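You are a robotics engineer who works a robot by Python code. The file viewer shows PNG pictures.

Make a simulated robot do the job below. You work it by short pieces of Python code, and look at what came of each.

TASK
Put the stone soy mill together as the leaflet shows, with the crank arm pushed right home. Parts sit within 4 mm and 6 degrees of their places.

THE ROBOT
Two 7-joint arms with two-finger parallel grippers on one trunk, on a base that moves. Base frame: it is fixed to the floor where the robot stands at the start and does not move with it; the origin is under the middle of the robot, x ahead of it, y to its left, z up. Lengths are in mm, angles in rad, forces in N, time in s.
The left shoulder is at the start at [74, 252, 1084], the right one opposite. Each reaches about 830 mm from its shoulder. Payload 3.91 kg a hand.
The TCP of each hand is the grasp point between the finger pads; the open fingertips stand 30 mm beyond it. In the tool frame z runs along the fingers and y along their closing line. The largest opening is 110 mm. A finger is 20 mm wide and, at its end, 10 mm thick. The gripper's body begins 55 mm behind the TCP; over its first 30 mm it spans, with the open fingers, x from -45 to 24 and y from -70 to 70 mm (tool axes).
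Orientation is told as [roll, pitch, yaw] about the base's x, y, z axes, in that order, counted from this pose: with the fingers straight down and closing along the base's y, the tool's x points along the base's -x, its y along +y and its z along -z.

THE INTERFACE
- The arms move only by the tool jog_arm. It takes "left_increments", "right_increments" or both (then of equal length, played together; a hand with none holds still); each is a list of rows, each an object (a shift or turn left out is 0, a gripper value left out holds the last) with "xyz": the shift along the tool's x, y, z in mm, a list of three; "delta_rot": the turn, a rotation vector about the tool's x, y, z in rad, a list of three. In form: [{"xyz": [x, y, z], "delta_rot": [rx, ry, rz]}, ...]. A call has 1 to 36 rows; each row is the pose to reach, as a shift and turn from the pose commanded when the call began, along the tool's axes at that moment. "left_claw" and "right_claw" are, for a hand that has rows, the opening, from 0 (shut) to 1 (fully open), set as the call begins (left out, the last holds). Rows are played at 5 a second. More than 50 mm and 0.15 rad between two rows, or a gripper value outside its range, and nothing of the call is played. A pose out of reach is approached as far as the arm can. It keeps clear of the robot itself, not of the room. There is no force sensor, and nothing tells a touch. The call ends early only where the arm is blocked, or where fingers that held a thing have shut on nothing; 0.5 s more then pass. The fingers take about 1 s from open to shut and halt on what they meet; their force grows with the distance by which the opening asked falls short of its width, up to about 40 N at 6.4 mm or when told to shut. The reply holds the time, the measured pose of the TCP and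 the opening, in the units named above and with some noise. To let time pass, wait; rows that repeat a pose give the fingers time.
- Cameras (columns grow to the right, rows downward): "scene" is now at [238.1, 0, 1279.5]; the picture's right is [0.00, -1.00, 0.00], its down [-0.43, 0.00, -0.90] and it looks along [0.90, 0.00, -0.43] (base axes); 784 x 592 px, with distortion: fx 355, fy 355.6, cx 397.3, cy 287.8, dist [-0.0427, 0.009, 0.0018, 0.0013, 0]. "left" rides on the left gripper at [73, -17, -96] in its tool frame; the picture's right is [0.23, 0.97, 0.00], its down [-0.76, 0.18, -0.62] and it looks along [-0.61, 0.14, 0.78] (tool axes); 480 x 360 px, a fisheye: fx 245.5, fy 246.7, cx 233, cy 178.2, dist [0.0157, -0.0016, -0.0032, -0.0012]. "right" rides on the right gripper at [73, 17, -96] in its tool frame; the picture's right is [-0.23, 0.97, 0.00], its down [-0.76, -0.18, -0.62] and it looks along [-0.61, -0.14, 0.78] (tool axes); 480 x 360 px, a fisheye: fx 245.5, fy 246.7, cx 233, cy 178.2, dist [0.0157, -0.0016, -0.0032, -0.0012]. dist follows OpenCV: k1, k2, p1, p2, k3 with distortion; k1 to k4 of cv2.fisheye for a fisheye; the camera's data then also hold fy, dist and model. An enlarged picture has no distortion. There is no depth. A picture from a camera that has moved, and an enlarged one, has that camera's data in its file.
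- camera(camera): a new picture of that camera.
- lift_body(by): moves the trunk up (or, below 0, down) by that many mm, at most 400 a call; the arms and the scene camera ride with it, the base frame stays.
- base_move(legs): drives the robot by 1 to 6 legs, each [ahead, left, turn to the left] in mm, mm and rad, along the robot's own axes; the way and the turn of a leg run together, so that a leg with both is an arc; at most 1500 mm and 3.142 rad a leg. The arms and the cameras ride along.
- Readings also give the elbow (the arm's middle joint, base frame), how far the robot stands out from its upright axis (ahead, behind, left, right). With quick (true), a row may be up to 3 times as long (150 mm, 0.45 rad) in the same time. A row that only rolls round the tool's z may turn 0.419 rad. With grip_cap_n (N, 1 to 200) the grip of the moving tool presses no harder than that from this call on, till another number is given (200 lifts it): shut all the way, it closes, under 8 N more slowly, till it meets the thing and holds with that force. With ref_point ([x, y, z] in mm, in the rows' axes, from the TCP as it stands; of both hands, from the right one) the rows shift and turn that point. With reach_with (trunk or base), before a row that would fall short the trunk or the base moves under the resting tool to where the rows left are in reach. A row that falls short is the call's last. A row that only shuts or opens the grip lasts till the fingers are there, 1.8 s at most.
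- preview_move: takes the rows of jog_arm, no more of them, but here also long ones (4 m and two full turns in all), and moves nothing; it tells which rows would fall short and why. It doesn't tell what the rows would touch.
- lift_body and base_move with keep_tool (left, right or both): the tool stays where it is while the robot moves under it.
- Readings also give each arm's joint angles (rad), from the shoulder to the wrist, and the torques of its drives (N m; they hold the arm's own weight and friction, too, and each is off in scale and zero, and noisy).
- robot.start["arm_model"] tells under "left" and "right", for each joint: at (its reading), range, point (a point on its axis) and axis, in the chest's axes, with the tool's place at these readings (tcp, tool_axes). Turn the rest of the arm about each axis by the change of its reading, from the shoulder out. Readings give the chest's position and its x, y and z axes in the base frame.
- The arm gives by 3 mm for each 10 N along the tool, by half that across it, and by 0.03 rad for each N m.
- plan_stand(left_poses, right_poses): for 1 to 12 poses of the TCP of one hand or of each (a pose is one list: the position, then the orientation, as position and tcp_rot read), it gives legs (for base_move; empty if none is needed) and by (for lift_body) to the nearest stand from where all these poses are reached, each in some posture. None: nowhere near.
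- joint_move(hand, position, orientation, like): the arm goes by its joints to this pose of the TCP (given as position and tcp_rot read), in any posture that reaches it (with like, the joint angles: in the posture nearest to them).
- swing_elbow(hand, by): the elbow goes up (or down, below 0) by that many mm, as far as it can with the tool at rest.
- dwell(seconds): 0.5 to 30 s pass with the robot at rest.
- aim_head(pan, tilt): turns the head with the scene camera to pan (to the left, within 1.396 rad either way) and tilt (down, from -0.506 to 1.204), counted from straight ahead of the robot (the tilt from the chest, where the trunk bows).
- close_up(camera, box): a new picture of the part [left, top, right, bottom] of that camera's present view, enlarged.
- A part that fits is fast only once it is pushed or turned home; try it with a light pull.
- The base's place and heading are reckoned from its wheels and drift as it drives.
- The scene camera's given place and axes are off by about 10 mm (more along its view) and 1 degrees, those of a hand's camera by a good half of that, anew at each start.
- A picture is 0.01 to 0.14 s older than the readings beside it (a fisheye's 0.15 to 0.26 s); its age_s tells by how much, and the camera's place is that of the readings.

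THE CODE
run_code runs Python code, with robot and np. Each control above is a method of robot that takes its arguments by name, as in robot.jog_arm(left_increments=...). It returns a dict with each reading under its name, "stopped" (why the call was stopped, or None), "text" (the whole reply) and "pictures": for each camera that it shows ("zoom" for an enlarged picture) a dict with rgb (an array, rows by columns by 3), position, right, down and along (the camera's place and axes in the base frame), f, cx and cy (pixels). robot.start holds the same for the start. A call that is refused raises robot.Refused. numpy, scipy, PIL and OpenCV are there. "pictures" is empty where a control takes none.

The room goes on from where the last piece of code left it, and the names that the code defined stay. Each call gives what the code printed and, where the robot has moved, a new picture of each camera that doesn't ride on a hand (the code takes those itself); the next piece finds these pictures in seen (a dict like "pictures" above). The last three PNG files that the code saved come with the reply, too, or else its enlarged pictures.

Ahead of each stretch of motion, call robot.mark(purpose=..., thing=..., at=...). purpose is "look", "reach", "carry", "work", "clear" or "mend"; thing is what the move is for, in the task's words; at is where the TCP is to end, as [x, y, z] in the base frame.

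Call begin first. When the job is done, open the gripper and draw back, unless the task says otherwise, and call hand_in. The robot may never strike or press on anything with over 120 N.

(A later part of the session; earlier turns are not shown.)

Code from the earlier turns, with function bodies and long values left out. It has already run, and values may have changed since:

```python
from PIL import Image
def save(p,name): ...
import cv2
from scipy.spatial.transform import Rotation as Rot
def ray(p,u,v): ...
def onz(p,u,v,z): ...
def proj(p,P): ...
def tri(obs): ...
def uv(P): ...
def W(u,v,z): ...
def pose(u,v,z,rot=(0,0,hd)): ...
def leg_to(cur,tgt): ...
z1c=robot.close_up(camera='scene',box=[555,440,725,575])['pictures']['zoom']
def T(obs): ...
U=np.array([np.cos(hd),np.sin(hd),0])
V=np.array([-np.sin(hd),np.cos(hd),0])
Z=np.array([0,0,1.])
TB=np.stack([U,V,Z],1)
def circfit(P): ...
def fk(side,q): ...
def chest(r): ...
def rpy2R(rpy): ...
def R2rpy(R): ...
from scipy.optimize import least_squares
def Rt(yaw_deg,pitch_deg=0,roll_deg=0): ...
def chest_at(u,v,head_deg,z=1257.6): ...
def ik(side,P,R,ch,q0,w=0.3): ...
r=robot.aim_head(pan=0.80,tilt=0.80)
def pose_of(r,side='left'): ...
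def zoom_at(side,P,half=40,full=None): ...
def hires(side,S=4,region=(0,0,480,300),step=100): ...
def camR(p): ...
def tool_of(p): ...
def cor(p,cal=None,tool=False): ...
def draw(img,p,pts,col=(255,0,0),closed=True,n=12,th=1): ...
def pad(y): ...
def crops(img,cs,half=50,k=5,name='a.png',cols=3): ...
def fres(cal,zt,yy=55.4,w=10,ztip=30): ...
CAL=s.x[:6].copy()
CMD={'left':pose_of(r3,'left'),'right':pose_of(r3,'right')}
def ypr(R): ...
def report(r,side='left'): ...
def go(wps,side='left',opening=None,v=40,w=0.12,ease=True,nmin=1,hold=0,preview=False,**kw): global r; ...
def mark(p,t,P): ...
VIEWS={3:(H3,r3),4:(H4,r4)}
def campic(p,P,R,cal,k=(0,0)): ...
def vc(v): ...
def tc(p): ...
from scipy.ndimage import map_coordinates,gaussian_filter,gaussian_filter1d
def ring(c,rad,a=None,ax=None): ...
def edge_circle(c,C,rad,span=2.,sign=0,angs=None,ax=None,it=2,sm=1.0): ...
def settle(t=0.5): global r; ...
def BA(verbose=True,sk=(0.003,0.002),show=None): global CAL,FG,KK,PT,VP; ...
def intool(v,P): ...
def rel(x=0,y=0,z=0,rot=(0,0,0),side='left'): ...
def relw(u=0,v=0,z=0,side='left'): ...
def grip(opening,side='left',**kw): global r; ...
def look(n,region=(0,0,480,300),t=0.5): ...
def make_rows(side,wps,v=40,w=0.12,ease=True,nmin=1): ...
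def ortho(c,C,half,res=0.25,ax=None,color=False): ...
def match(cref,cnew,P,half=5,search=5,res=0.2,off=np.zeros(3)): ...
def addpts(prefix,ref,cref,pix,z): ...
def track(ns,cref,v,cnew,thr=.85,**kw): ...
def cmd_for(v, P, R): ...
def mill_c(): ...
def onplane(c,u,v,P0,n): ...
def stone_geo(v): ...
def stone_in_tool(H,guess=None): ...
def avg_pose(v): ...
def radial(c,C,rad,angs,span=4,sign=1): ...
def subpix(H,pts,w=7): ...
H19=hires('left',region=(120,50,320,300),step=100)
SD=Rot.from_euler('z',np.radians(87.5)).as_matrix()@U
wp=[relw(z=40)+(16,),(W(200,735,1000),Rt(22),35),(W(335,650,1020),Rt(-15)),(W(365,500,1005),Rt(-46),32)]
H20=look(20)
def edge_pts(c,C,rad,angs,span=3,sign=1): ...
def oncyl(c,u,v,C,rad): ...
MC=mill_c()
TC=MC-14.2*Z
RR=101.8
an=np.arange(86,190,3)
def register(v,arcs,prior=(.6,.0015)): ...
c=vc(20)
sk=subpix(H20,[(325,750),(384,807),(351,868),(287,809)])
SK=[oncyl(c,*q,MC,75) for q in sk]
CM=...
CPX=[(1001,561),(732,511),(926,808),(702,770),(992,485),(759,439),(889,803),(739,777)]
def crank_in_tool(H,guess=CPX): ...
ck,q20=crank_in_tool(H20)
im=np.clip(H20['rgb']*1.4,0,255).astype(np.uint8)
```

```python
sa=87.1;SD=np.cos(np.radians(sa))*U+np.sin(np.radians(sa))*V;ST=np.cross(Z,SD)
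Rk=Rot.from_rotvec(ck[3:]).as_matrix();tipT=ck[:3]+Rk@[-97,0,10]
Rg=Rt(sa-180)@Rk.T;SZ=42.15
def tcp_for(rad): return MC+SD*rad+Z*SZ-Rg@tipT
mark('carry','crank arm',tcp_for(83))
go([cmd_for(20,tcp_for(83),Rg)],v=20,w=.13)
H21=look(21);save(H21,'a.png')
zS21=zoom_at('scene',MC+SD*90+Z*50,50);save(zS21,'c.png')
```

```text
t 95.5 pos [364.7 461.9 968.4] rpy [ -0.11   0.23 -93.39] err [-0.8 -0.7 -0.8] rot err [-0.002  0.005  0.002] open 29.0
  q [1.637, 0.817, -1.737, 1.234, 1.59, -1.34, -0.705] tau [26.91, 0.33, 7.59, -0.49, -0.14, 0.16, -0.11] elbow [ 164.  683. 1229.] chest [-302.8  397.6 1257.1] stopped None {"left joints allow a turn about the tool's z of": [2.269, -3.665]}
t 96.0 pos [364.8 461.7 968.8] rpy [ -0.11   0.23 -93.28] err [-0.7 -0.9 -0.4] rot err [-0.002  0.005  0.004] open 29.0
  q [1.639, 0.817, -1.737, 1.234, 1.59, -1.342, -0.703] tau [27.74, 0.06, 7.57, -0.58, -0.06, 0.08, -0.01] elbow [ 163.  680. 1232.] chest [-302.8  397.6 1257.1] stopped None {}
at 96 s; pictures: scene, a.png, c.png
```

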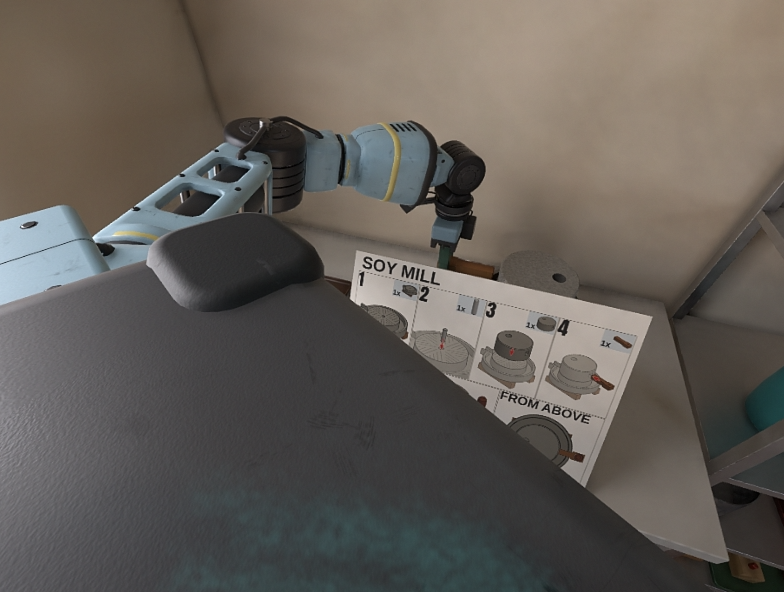

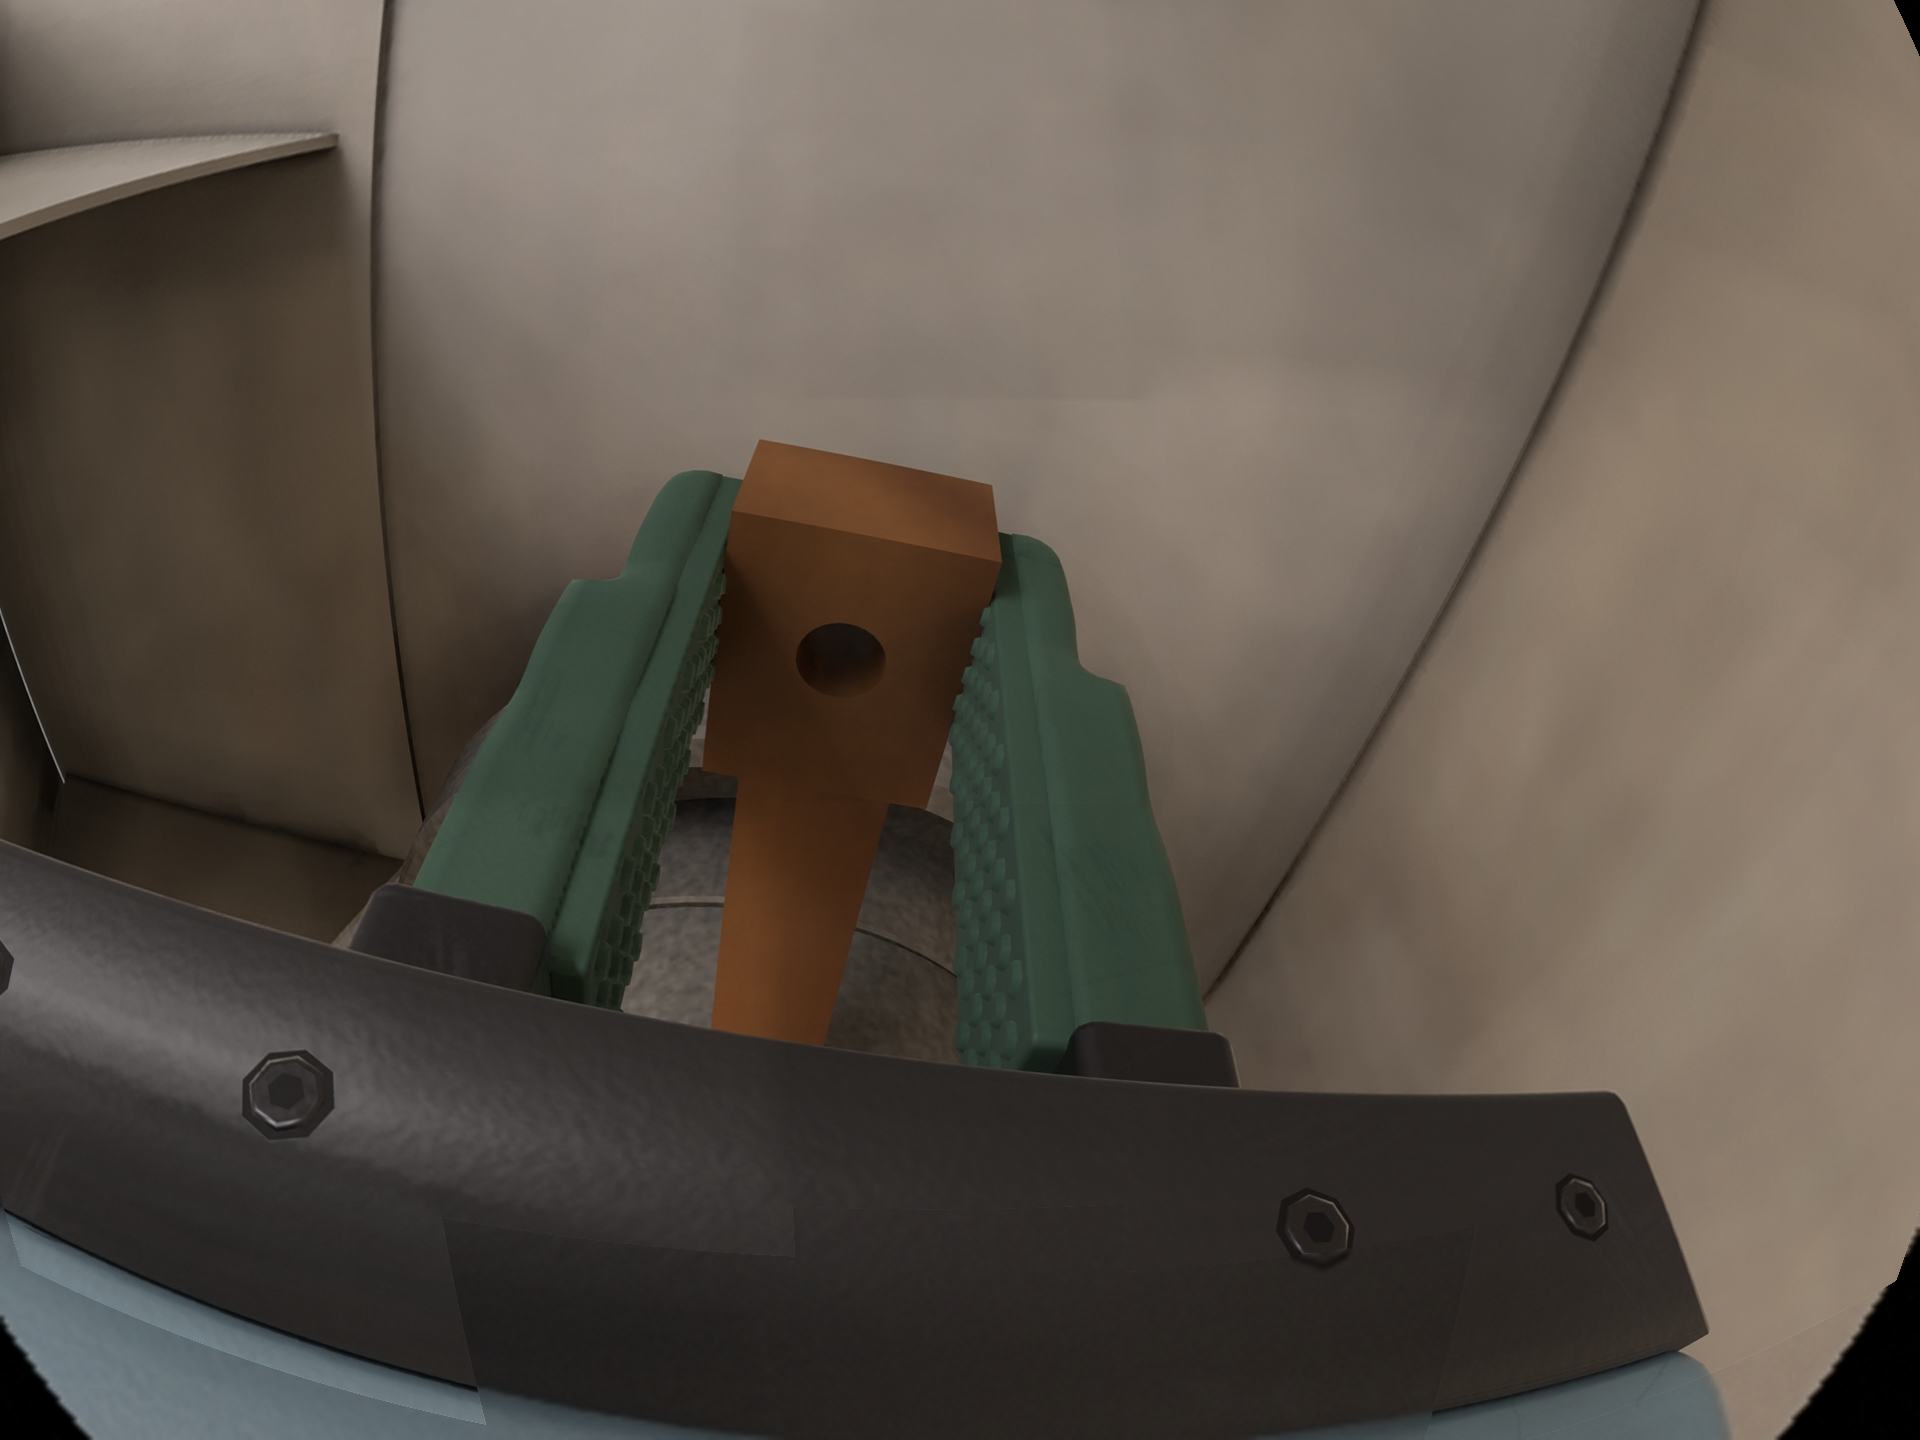

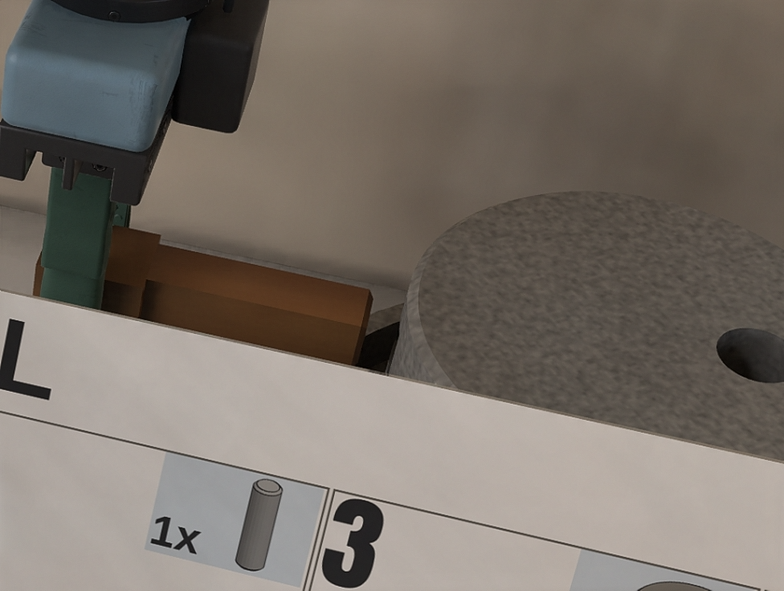

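```python
VP[21]=avg_pose(21);c=vc(21);print(uv(tool_of(H21)[0]),ypr(tool_of(H21)[1]))
an=np.arange(64,112,2);print(np.c_[an,proj(c,ring(TC,RR,np.radians(an))).round(),radial(c,TC,RR,an)])
def unroll(c,a0,a1,z0,z1,rad=75,res=.25):
    A,Zg=np.meshgrid(np.arange(np.radians(a0),np.radians(a1),res/rad),np.arange(z1,z0,-res))
    P=MC+rad*(np.cos(A).reshape(-1,1)*U+np.sin(A).reshape(-1,1)*V)+Zg.reshape(-1,1)*Z
    q=proj(c,P).reshape(A.shape+(2,)).astype(np.float32);g=cv2.remap(c['rgb'],q[...,0],q[...,1],cv2.INTER_CUBIC).astype(np.float32).mean(2)
    return gaussian_filter(g,1.5)-gaussian_filter(g,10)
def cylshift(va,vb,a0,a1,z0,z1):
    a=unroll(vc(vb),a0,a1,z0,z1);m_=np.degrees(4/75);b=unroll(vc(va),a0-m_,a1+m_,z0-4,z1+4)
    m=cv2.matchTemplate(b,a,cv2.TM_CCOEFF_NORMED);_,mx,_,(x,y)=cv2.minMaxLoc(m);return round(mx,2),(x-16)*.25,-(y-16)*.25
print(cylshift(20,21,101,112,5,24),cylshift(20,21,101,111,-22,-3))
def tipoff(P,R):
    d=P+R@tipT-MC;ax=R@Rk@[-1,0,0]
    print('tip r',round(d@SD,2),'side',round(d@ST,2),'dz',round(d[2]-SZ,2),'axis side/up deg',np.degrees([ax@ST,ax[2]]).round(2))
tipoff(*VP[21]);tipoff(*pose_of(r));tipoff(*tool_of(H21))
```

```text
[366.231 462.774 966.544] [ -0.061   0.258 -93.196]
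[[ 64.   967.   832.     2.7 ]
 [ 66.   955.   826.     0.65]
 [ 68.   942.   820.     0.75]
 [ 70.   929.   814.     0.8 ]
 [ 72.   915.   808.     0.6 ]
 [ 74.   901.   803.    -0.45]
 [ 76.   886.   798.    -0.85]
 [ 78.   871.   794.    -1.75]
 [ 80.   856.   789.    -2.15]
 [ 82.   841.   785.    -2.55]
 [ 84.   825.   782.    -3.  ]
 [ 86.   809.   778.    -3.3 ]
 [ 88.   793.   776.     2.75]
 [ 90.   777.   773.     3.8 ]
 [ 92.   761.   771.     3.6 ]
 [ 94.   745.   769.    -3.7 ]
 [ 96.   730.   768.    -1.95]
 [ 98.   714.   767.    -1.3 ]
 [100.   698.   767.     0.15]
 [102.   683.   767.     0.15]
 [104.   668.   768.    -0.25]
 [106.   653.   769.     0.  ]
 [108.   638.   770.    -3.6 ]
 [110.   624.   771.    -3.6 ]]
(0.32, 1.5, 0.25) (0.41, 1.5, 0.0)
tip r 83.8 side -0.52 dz -0.66 axis side/up deg [-0.12 -0.07]
tip r 83.21 side 0.24 dz 0.5 axis side/up deg [-0.08 -0.06]
tip r 84.38 side -1.29 dz -1.81 axis side/up deg [-0.16 -0.08]
at 96 s; pictures: none, as the robot has not moved
```

```python
def along(d,side=0,up=0):
    P,R=CMD['left'];return (P-SD*d+ST*side+Z*up,R)
mark('work','crank arm',tcp_for(40))
go([along(4,-0.7,0.2)+(4,),along(28,-0.7,0.2)+(4,)],ease=False)
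tipoff(*pose_of(r))
zS=zoom_at('scene',MC+SD*90+Z*50,50);save(zS,'c.png')
```

```text
t 97.9 pos [365.1 434.  968. ] rpy [ -0.17   0.63 -93.33] err [ 0.3 -0.6 -1.4] rot err [0.005 0.006 0.003] open 29.0
  q [1.634, 0.745, -1.726, 1.185, 1.587, -1.354, -0.679] tau [30.03, -0.19, 8.35, -0.78, 0.13, 0.25, 0.02] elbow [ 163.  659. 1226.] chest [-302.6  397.4 1257. ] stopped None {"left joints allow a turn about the tool's z of": [2.269, -3.665]}
tip r 55.75 side -1.35 dz -1.0 axis side/up deg [-0.02 -0.46]
at 98 s; pictures: scene, c.png
```

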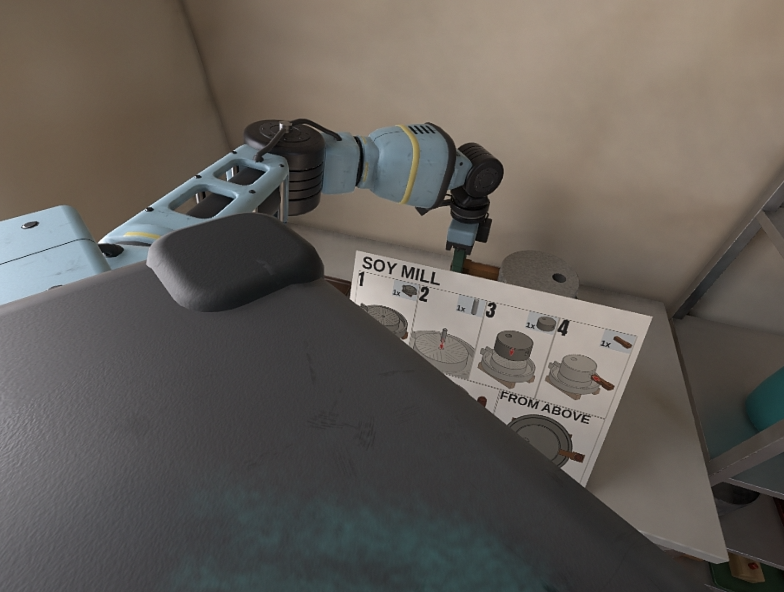

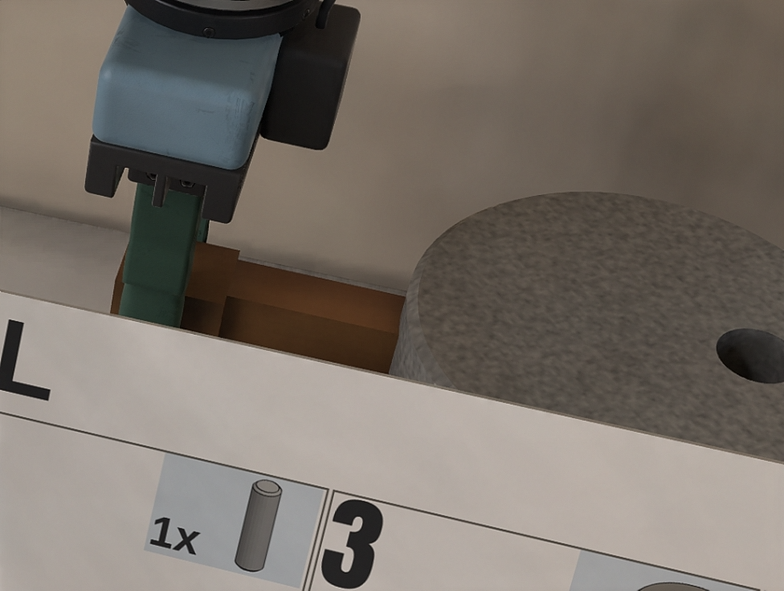

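```python
Hm=cv2.getPerspectiveTransform(np.float32([(73,31),(622,39),(657,545),(91,531)]),np.float32([(0,0),(1700,0),(1700,1480),(0,1480)]))
rect=cv2.warpPerspective(z1c['rgb'],Hm,(1700,1480),flags=cv2.INTER_CUBIC);rect=np.clip(rect*1.7,0,255).astype(np.uint8)
crops(rect,[(250,840),(430,840),(1210,840),(1400,840),(1540,840),(1620,840)],half=100,k=3,name='a.png')
```

```text
at 98 s; pictures: a.png
```

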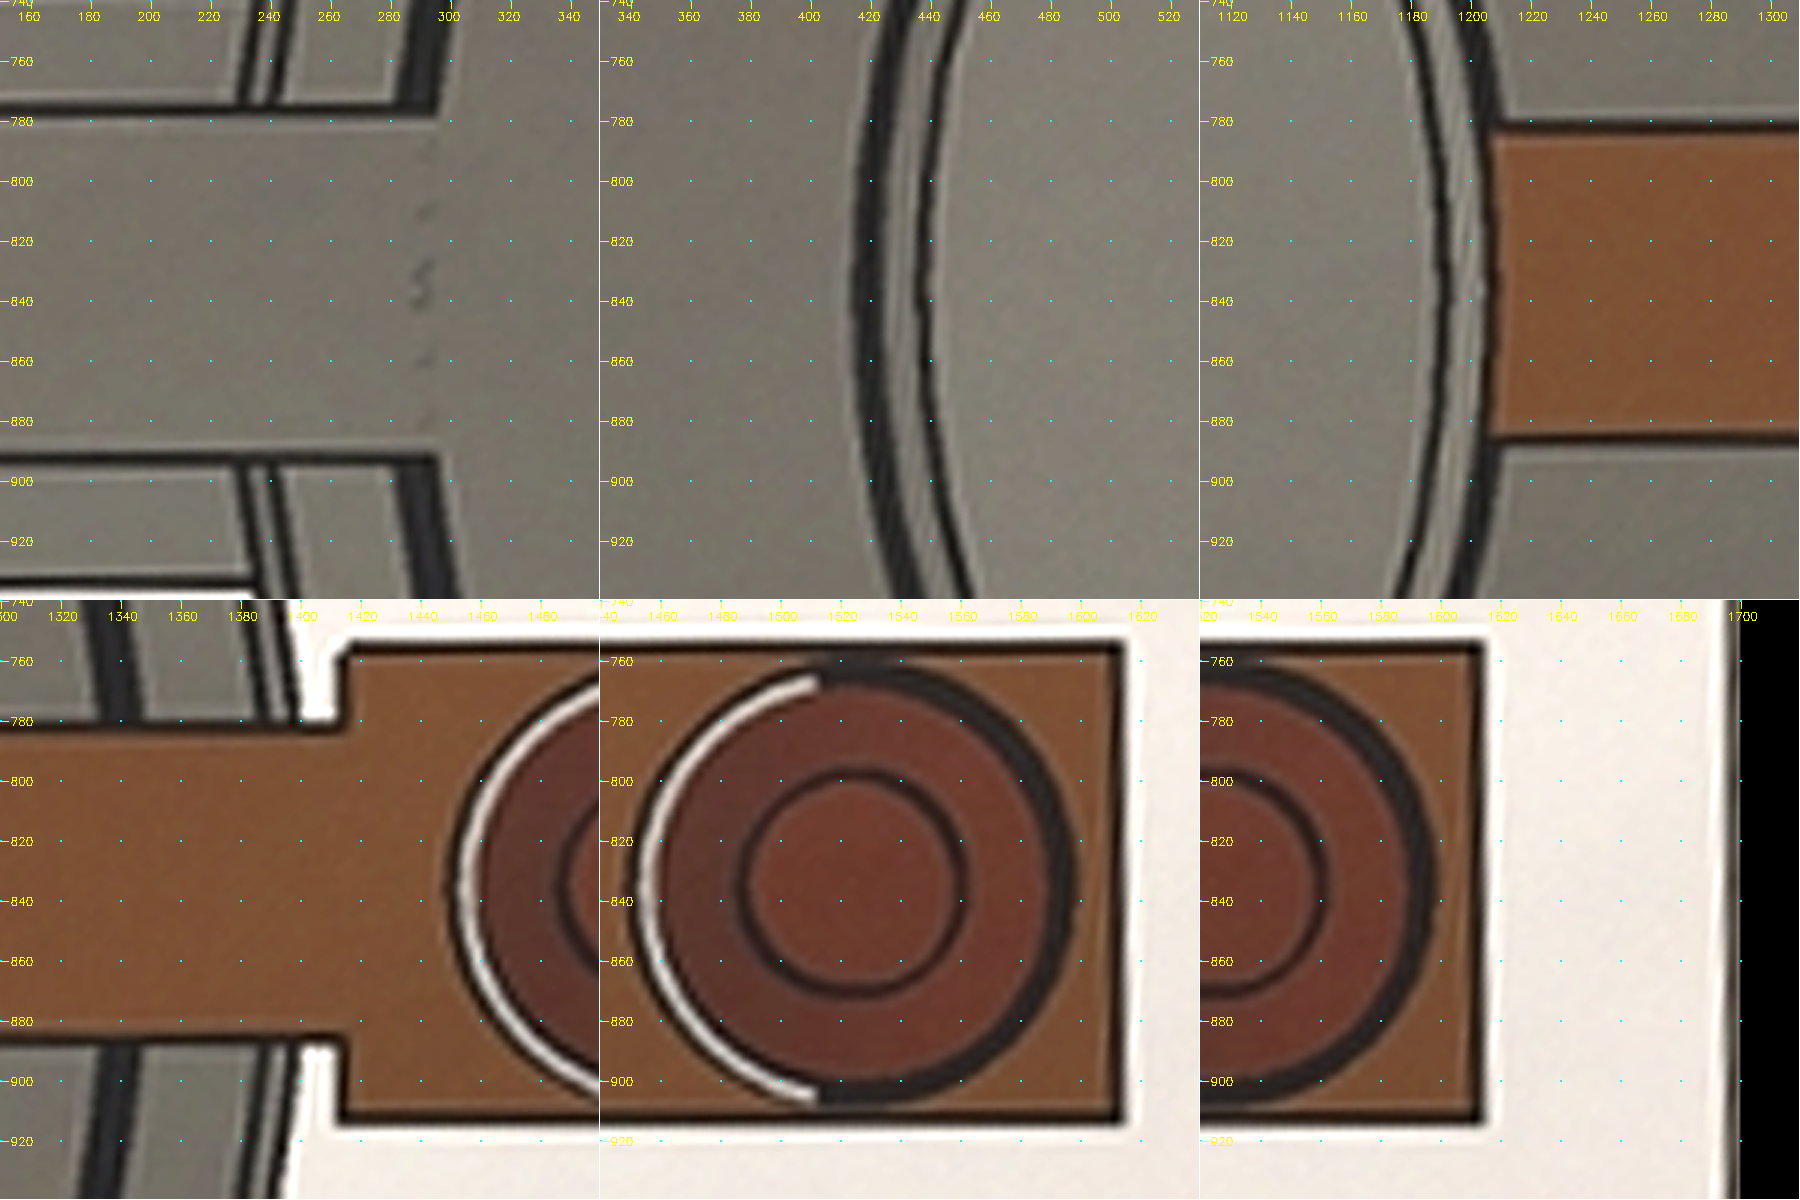

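```python
go([along(19,0,0.5)],v=3.5,ease=False,hold=1)
tipoff(*pose_of(r));tipoff(*CMD['left'])
zS=zoom_at('scene',MC+SD*90+Z*50,50);save(zS,'c.png')
```

```text
t 99.4 pos [364.  415.8 967.5] rpy [ -0.17   0.63 -93.45] err [ 0.2  0.2 -2.4] rot err [0.005 0.006 0.001] open 29.0
  q [1.628, 0.698, -1.717, 1.15, 1.585, -1.361, -0.668] tau [30.97, 0.07, 8.93, -0.48, 0.16, 0.42, -0.01] elbow [ 166.  642. 1224.] chest [-302.6  397.5 1257.1] stopped None {"left joints allow a turn about the tool's z of": [2.269, -3.665]}
tip r 37.5 side -0.95 dz -1.5 axis side/up deg [ 0.1  -0.46]
tip r 37.21 side -0.89 dz 1.38 axis side/up deg [ 0.13 -0.17]
at 99 s; pictures: scene, c.png
```

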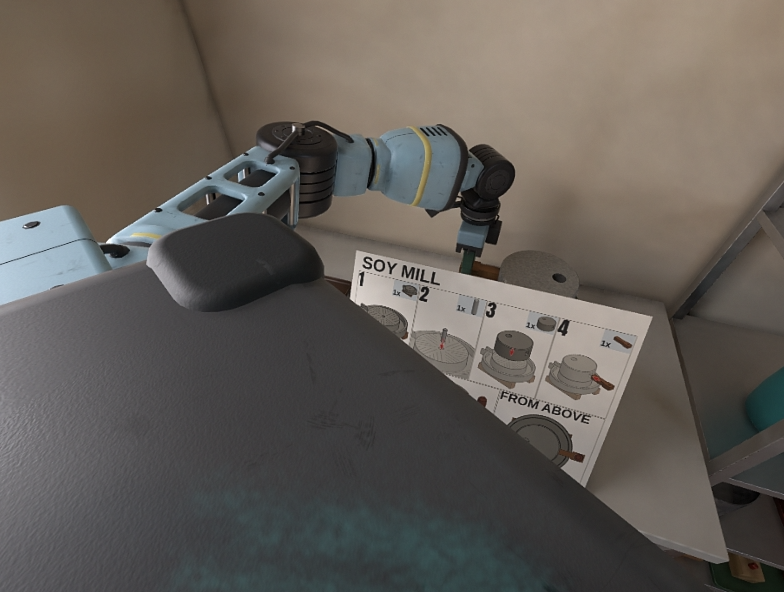

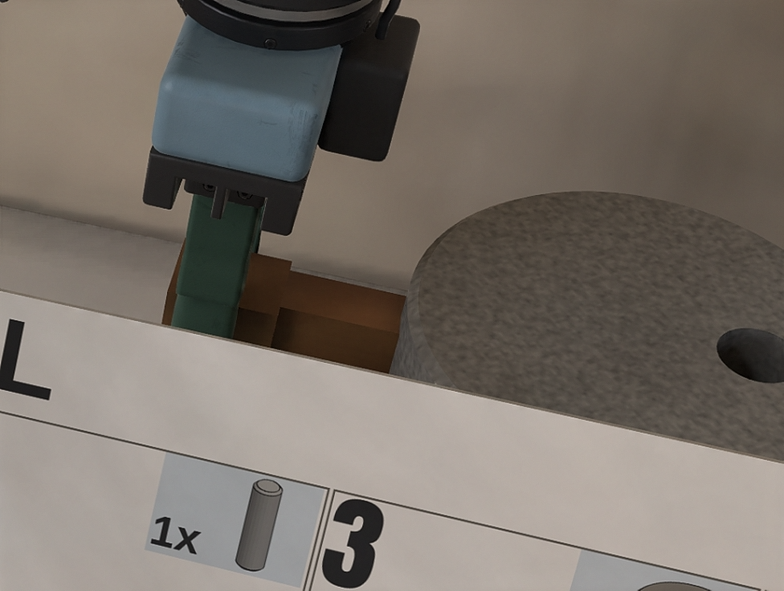

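```python
H22=look(22);save(H22,'a.png')
ck22,_=crank_in_tool(H22)
VP[22]=avg_pose(22);c=vc(22);print(uv(tool_of(H22)[0]),ypr(tool_of(H22)[1]))
an=np.arange(0,180,6);print(np.c_[an,proj(c,ring(TC,RR,np.radians(an))).round(),radial(c,TC,RR,an)])
tipoff(*VP[22])
```

```text
t 99.9 pos [364.  415.7 967.4] rpy [ -0.17   0.52 -93.33] err [ 0.2  0.1 -2.5] rot err [0.003 0.006 0.003] open 29.0
  q [1.628, 0.698, -1.717, 1.15, 1.585, -1.361, -0.667] tau [31.43, 0.38, 8.45, -0.39, 0.1, 0.26, -0.02] elbow [ 166.  642. 1224.] chest [-302.6  397.7 1257.1] stopped None {}
crank [-2.42  0.07 12.61] [ 0.02 -0.26 -0.45] res [-0.2  0.3  0.1 -0.1 -0.4  0.8 -0.3  0.5 -0.5 -1.2  0.8 -0.1  0.8 -0.4  0.3 -0.1] tip [-99.46   0.82  22.17]
[364.452 416.057 967.99 ] [  0.018   0.481 -93.255]
[[   0.   1144.    974.     -2.35]
 [   6.   1155.    950.     -4.  ]
 [  12.   1162.    924.     -4.  ]
 [  18.   1165.    897.      3.8 ]
 [  24.   1164.    868.      3.6 ]
 [  30.   1158.    839.      1.4 ]
 [  36.   1147.    809.      1.25]
 [  42.   1130.    778.      3.15]
 [  48.   1108.    748.      2.4 ]
 [  54.   1080.    718.     -0.55]
 [  60.   1045.    690.     -3.15]
 [  66.   1005.    664.     -2.55]
 [  72.    960.    641.      1.4 ]
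 [  78.    910.    621.     -1.05]
 [  84.    858.    606.     -3.8 ]
 [  90.    803.    596.      1.05]
 [  96.    748.    591.      1.95]
 [ 102.    694.    591.     -3.25]
 [ 108.    643.    596.     -2.75]
 [ 114.    595.    606.     -1.7 ]
 [ 120.    551.    620.      0.2 ]
 [ 126.    512.    638.     -0.2 ]
 [ 132.    479.    660.     -0.3 ]
 [ 138.    452.    683.     -0.4 ]
 [ 144.    430.    709.     -0.55]
 [ 150.    413.    736.     -0.65]
 [ 156.    402.    763.     -0.75]
 [ 162.    395.    791.     -0.8 ]
 [ 168.    393.    819.     -0.9 ]
 [ 174.    395.    847.     -1.  ]]
tip r 37.55 side -1.51 dz -1.07 axis side/up deg [-0.06 -0.32]
at 100 s; pictures: scene, a.png
```

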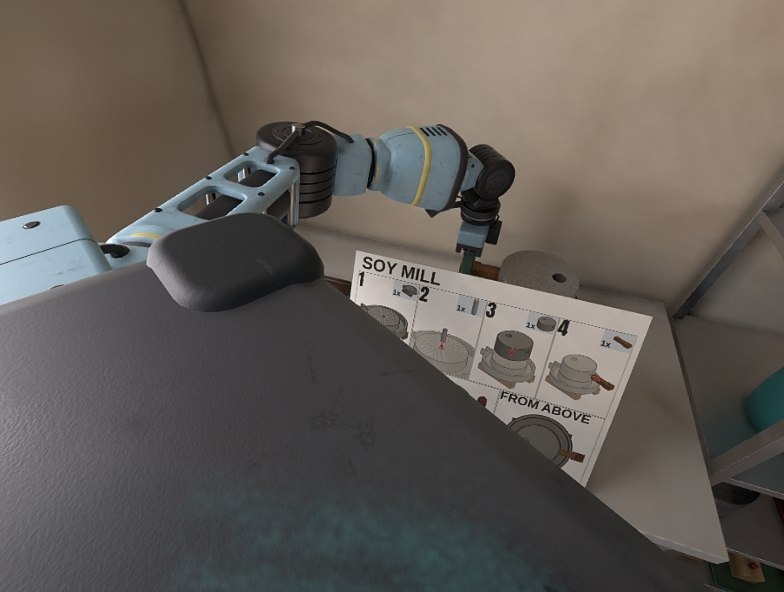

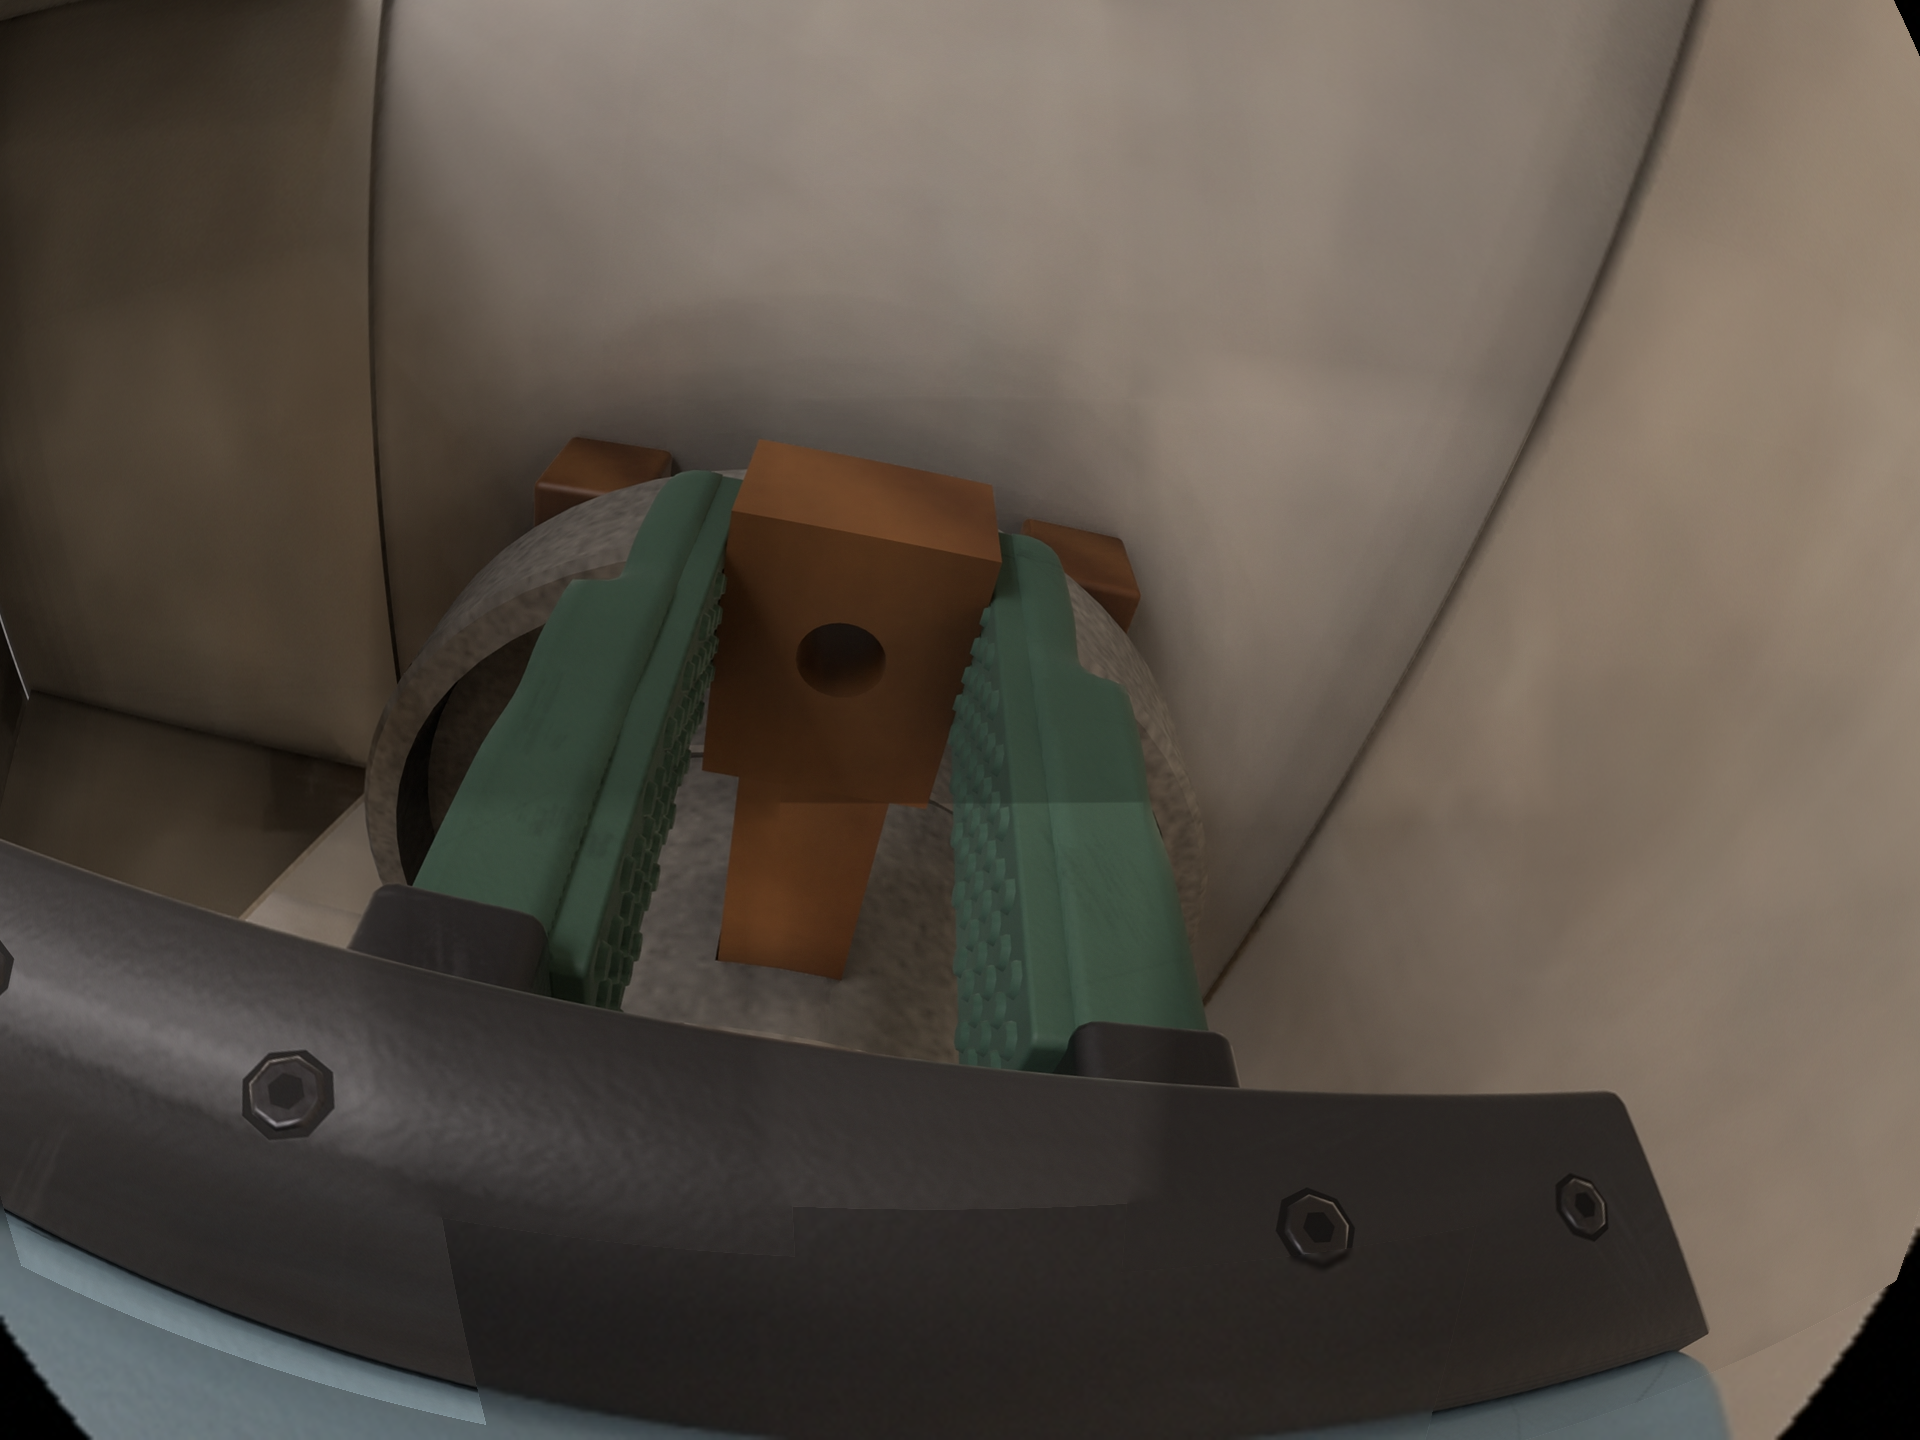

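```python
def mouth(H,k=None):
    k=ck if k is None else k
    ct=tc(H);xs=np.arange(-75,-45,.05);val=0
    g=H['rgb'].astype(np.float32);g=gaussian_filter((g[...,0]-g[...,2])/(g.sum(2)+1),.8)
    for y in np.linspace(-3,3,13):
        q=proj(ct,k[:3]+Rot.from_rotvec(k[3:]).apply(np.c_[xs,np.full_like(xs,y),np.full_like(xs,-.1)]));val=val+map_coordinates(g,[q[:,1],q[:,0]],order=1)
    x=xs[np.argmax(gaussian_filter1d(val,5,order=1))];print('hole radius from stone axis',round(75-x,2),' depth',round(97+x,2));return x
mouth(H22)
go([along(4,0,-0.7)],v=1.4,ease=False)
H23=look(23,region=(80,80,320,280),step=120);ck23,_=crank_in_tool(H23);mouth(H23);mouth(H23,ck23)
VP[23]=avg_pose(23);tipoff(*VP[23]);print(radial(vc(23),TC,RR,np.arange(126,175,6)))
zS23=zoom_at('scene',MC+SD*90+Z*50,50);save(zS23,'c.png')
Image.fromarray(H23['rgb'][350:1100,330:1280]).save('a.png')
```

```text
hole radius from stone axis 135.4  depth 36.6
t 100.8 pos [364.3 414.1 968.2] rpy [ -0.06   0.23 -93.51] err [ 0.6  2.5 -1. ] rot err [-0.002  0.004 -0.001] open 29.0
  q [1.627, 0.693, -1.716, 1.143, 1.585, -1.361, -0.67] tau [29.83, -3.15, 9.36, 0.31, 0.78, 1.04, 0.17] elbow [ 167.  640. 1224.] chest [-303.5  398.4 1257.3] stopped None {"left joints allow a turn about the tool's z of": [2.269, -3.665]}
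Traceback (most recent call last):
  File "code64", line 11, in <module>
    H23=look(23,region=(80,80,320,280),step=120);ck23,_=crank_in_tool(H23);mouth(H23);mouth(H23,ck23)
TypeError: look() got an unexpected keyword argument 'step'
at 101 s; pictures: scene
```

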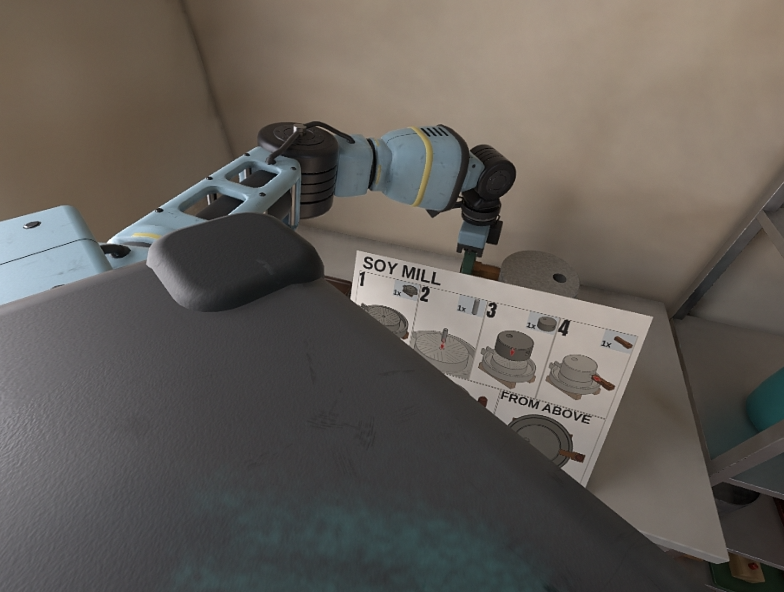

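```python
def check(n):
    rr=settle();H=hires('left',region=(80,70,320,290),step=120);VIEWS[n]=(H,rr)
    z=robot.close_up(camera='left',box=[140,100,290,260])['pictures']['zoom'];zc2=dict(z)
    g=proj(tc(z),ck[:3]+Rk.dot(np.array(list(CM.values()),float).T).T)
    k,_=crank_in_tool(z,g);mouth(H);mouth(H,k)
    VP[n]=avg_pose(n);tipoff(*VP[n]);print(radial(vc(n),TC,RR,np.arange(126,175,6)))
    zS=zoom_at('scene',MC+SD*90+Z*50,50);save(zS,'c.png')
    Image.fromarray(H['rgb'][350:1100,330:1280]).save('a.png');return H
H23=check(23)
```

```text
t 101.3 pos [364.4 414.1 968.2] rpy [ -0.17   0.23 -93.51] err [ 0.8  2.4 -1. ] rot err [-0.002  0.006 -0.001] open 29.0
  q [1.627, 0.693, -1.714, 1.141, 1.585, -1.361, -0.67] tau [30.41, -2.65, 9.01, 0.55, 0.81, 1.08, 0.19] elbow [ 167.  640. 1224.] chest [-303.5  398.5 1257.3] stopped None {}
crank [-2.42  0.06 12.65] [ 0.18 -0.33 -0.42] res [-0.3  0.1  0.2  0.1 -0.1  0.1 -0.1  0.1 -0.7 -1.   0.9 -0.4  0.   0.3  0.2  0.1] tip [-99.47   0.73  22.1 ]
hole radius from stone axis 134.6  depth 37.4
hole radius from stone axis 134.4  depth 37.6
tip r 36.16 side -2.72 dz -0.8 axis side/up deg [ 0.06 -0.19]
[-1.35 -1.45 -1.6  -1.7  -1.8  -1.85 -1.9  -1.9  -1.9 ]
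at 101 s; pictures: scene, c.png, a.png
```

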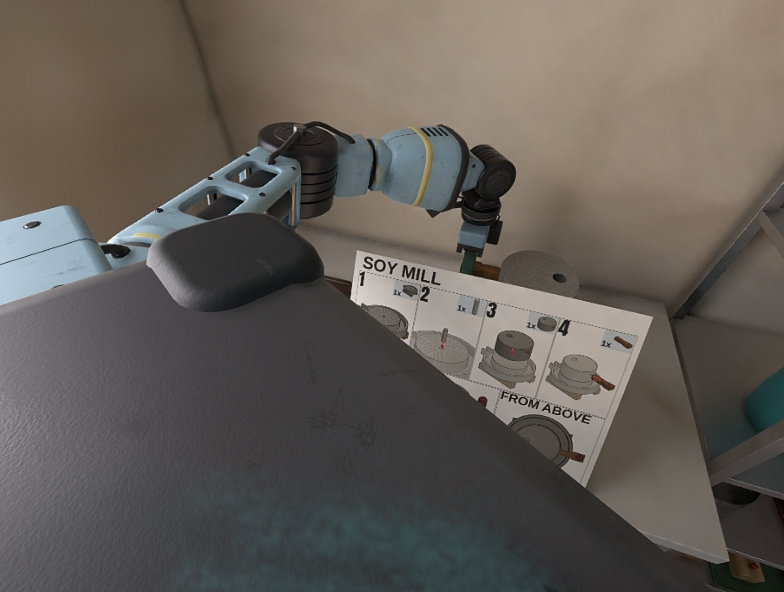

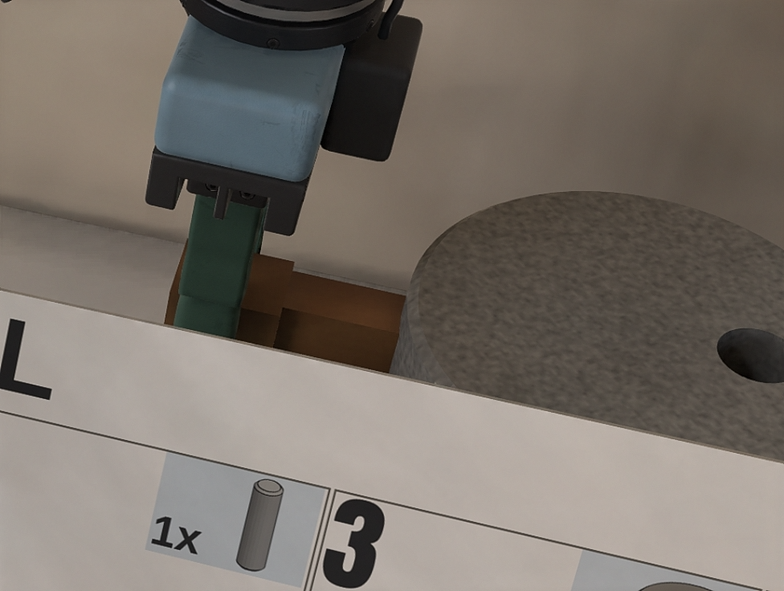

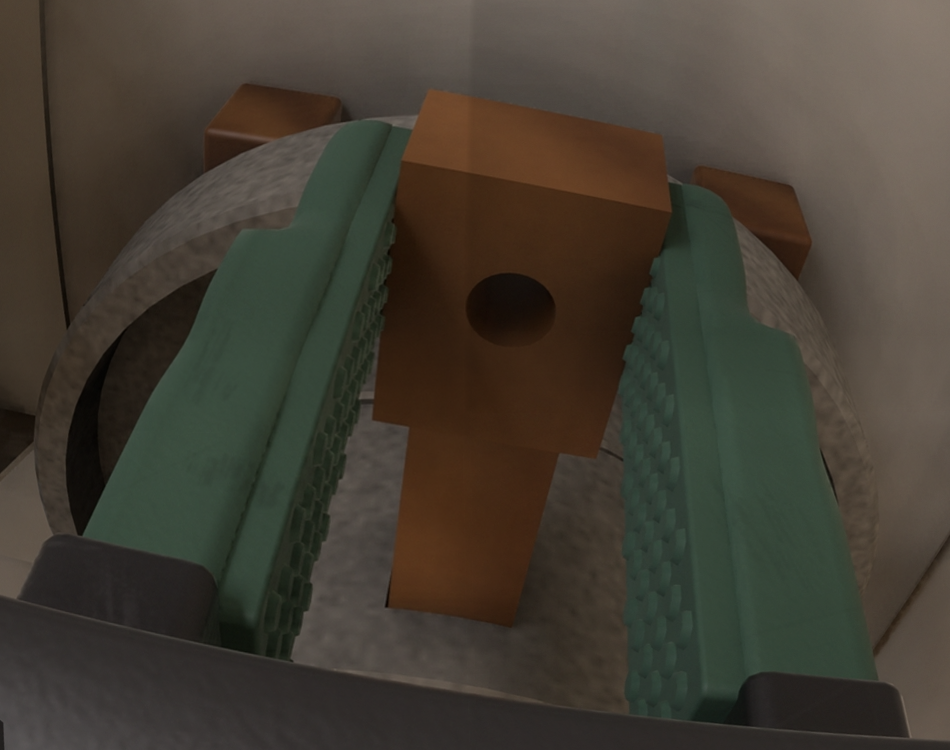

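```python
go([along(2.2)],v=1.1,ease=False)
H24=check(24)
```

```text
t 102.2 pos [364.3 414.  968.4] rpy [ -0.06   0.57 -93.28] err [ 0.8  4.6 -0.8] rot err [0.004 0.004 0.004] open 29.0
  q [1.627, 0.689, -1.716, 1.14, 1.583, -1.363, -0.668] tau [30.64, -4.95, 10.07, 0.97, 1.32, 1.49, 0.2] elbow [ 167.  640. 1224.] chest [-303.7  398.9 1257.3] stopped None {"left joints allow a turn about the tool's z of": [2.269, -3.665]}
t 102.7 pos [364.3 414.  968.4] rpy [ -0.06   0.57 -93.28] err [ 0.8  4.6 -0.8] rot err [0.004 0.004 0.004] open 29.0
  q [1.627, 0.689, -1.714, 1.14, 1.583, -1.363, -0.668] tau [30.83, -4.53, 9.99, 1.04, 1.35, 1.58, 0.16] elbow [ 167.  640. 1224.] chest [-303.6  398.9 1257.3] stopped None {}
crank [-2.42  0.06 12.67] [ 0.14 -0.38 -0.42] res [-0.3  0.2  0.1 -0.  -0.1  0.1 -0.1  0.2 -0.8 -2.   1.  -0.3  0.   0.2  0.4  0.1] tip [-99.48   0.75  22.03]
hole radius from stone axis 134.5  depth 37.5
hole radius from stone axis 134.3  depth 37.7
tip r 36.01 side -2.0 dz -0.82 axis side/up deg [-0.05 -0.43]
[-0.9  -0.95 -1.   -1.05 -1.1  -1.15 -1.15 -1.15 -1.15]
at 103 s; pictures: scene, c.png, a.png
```

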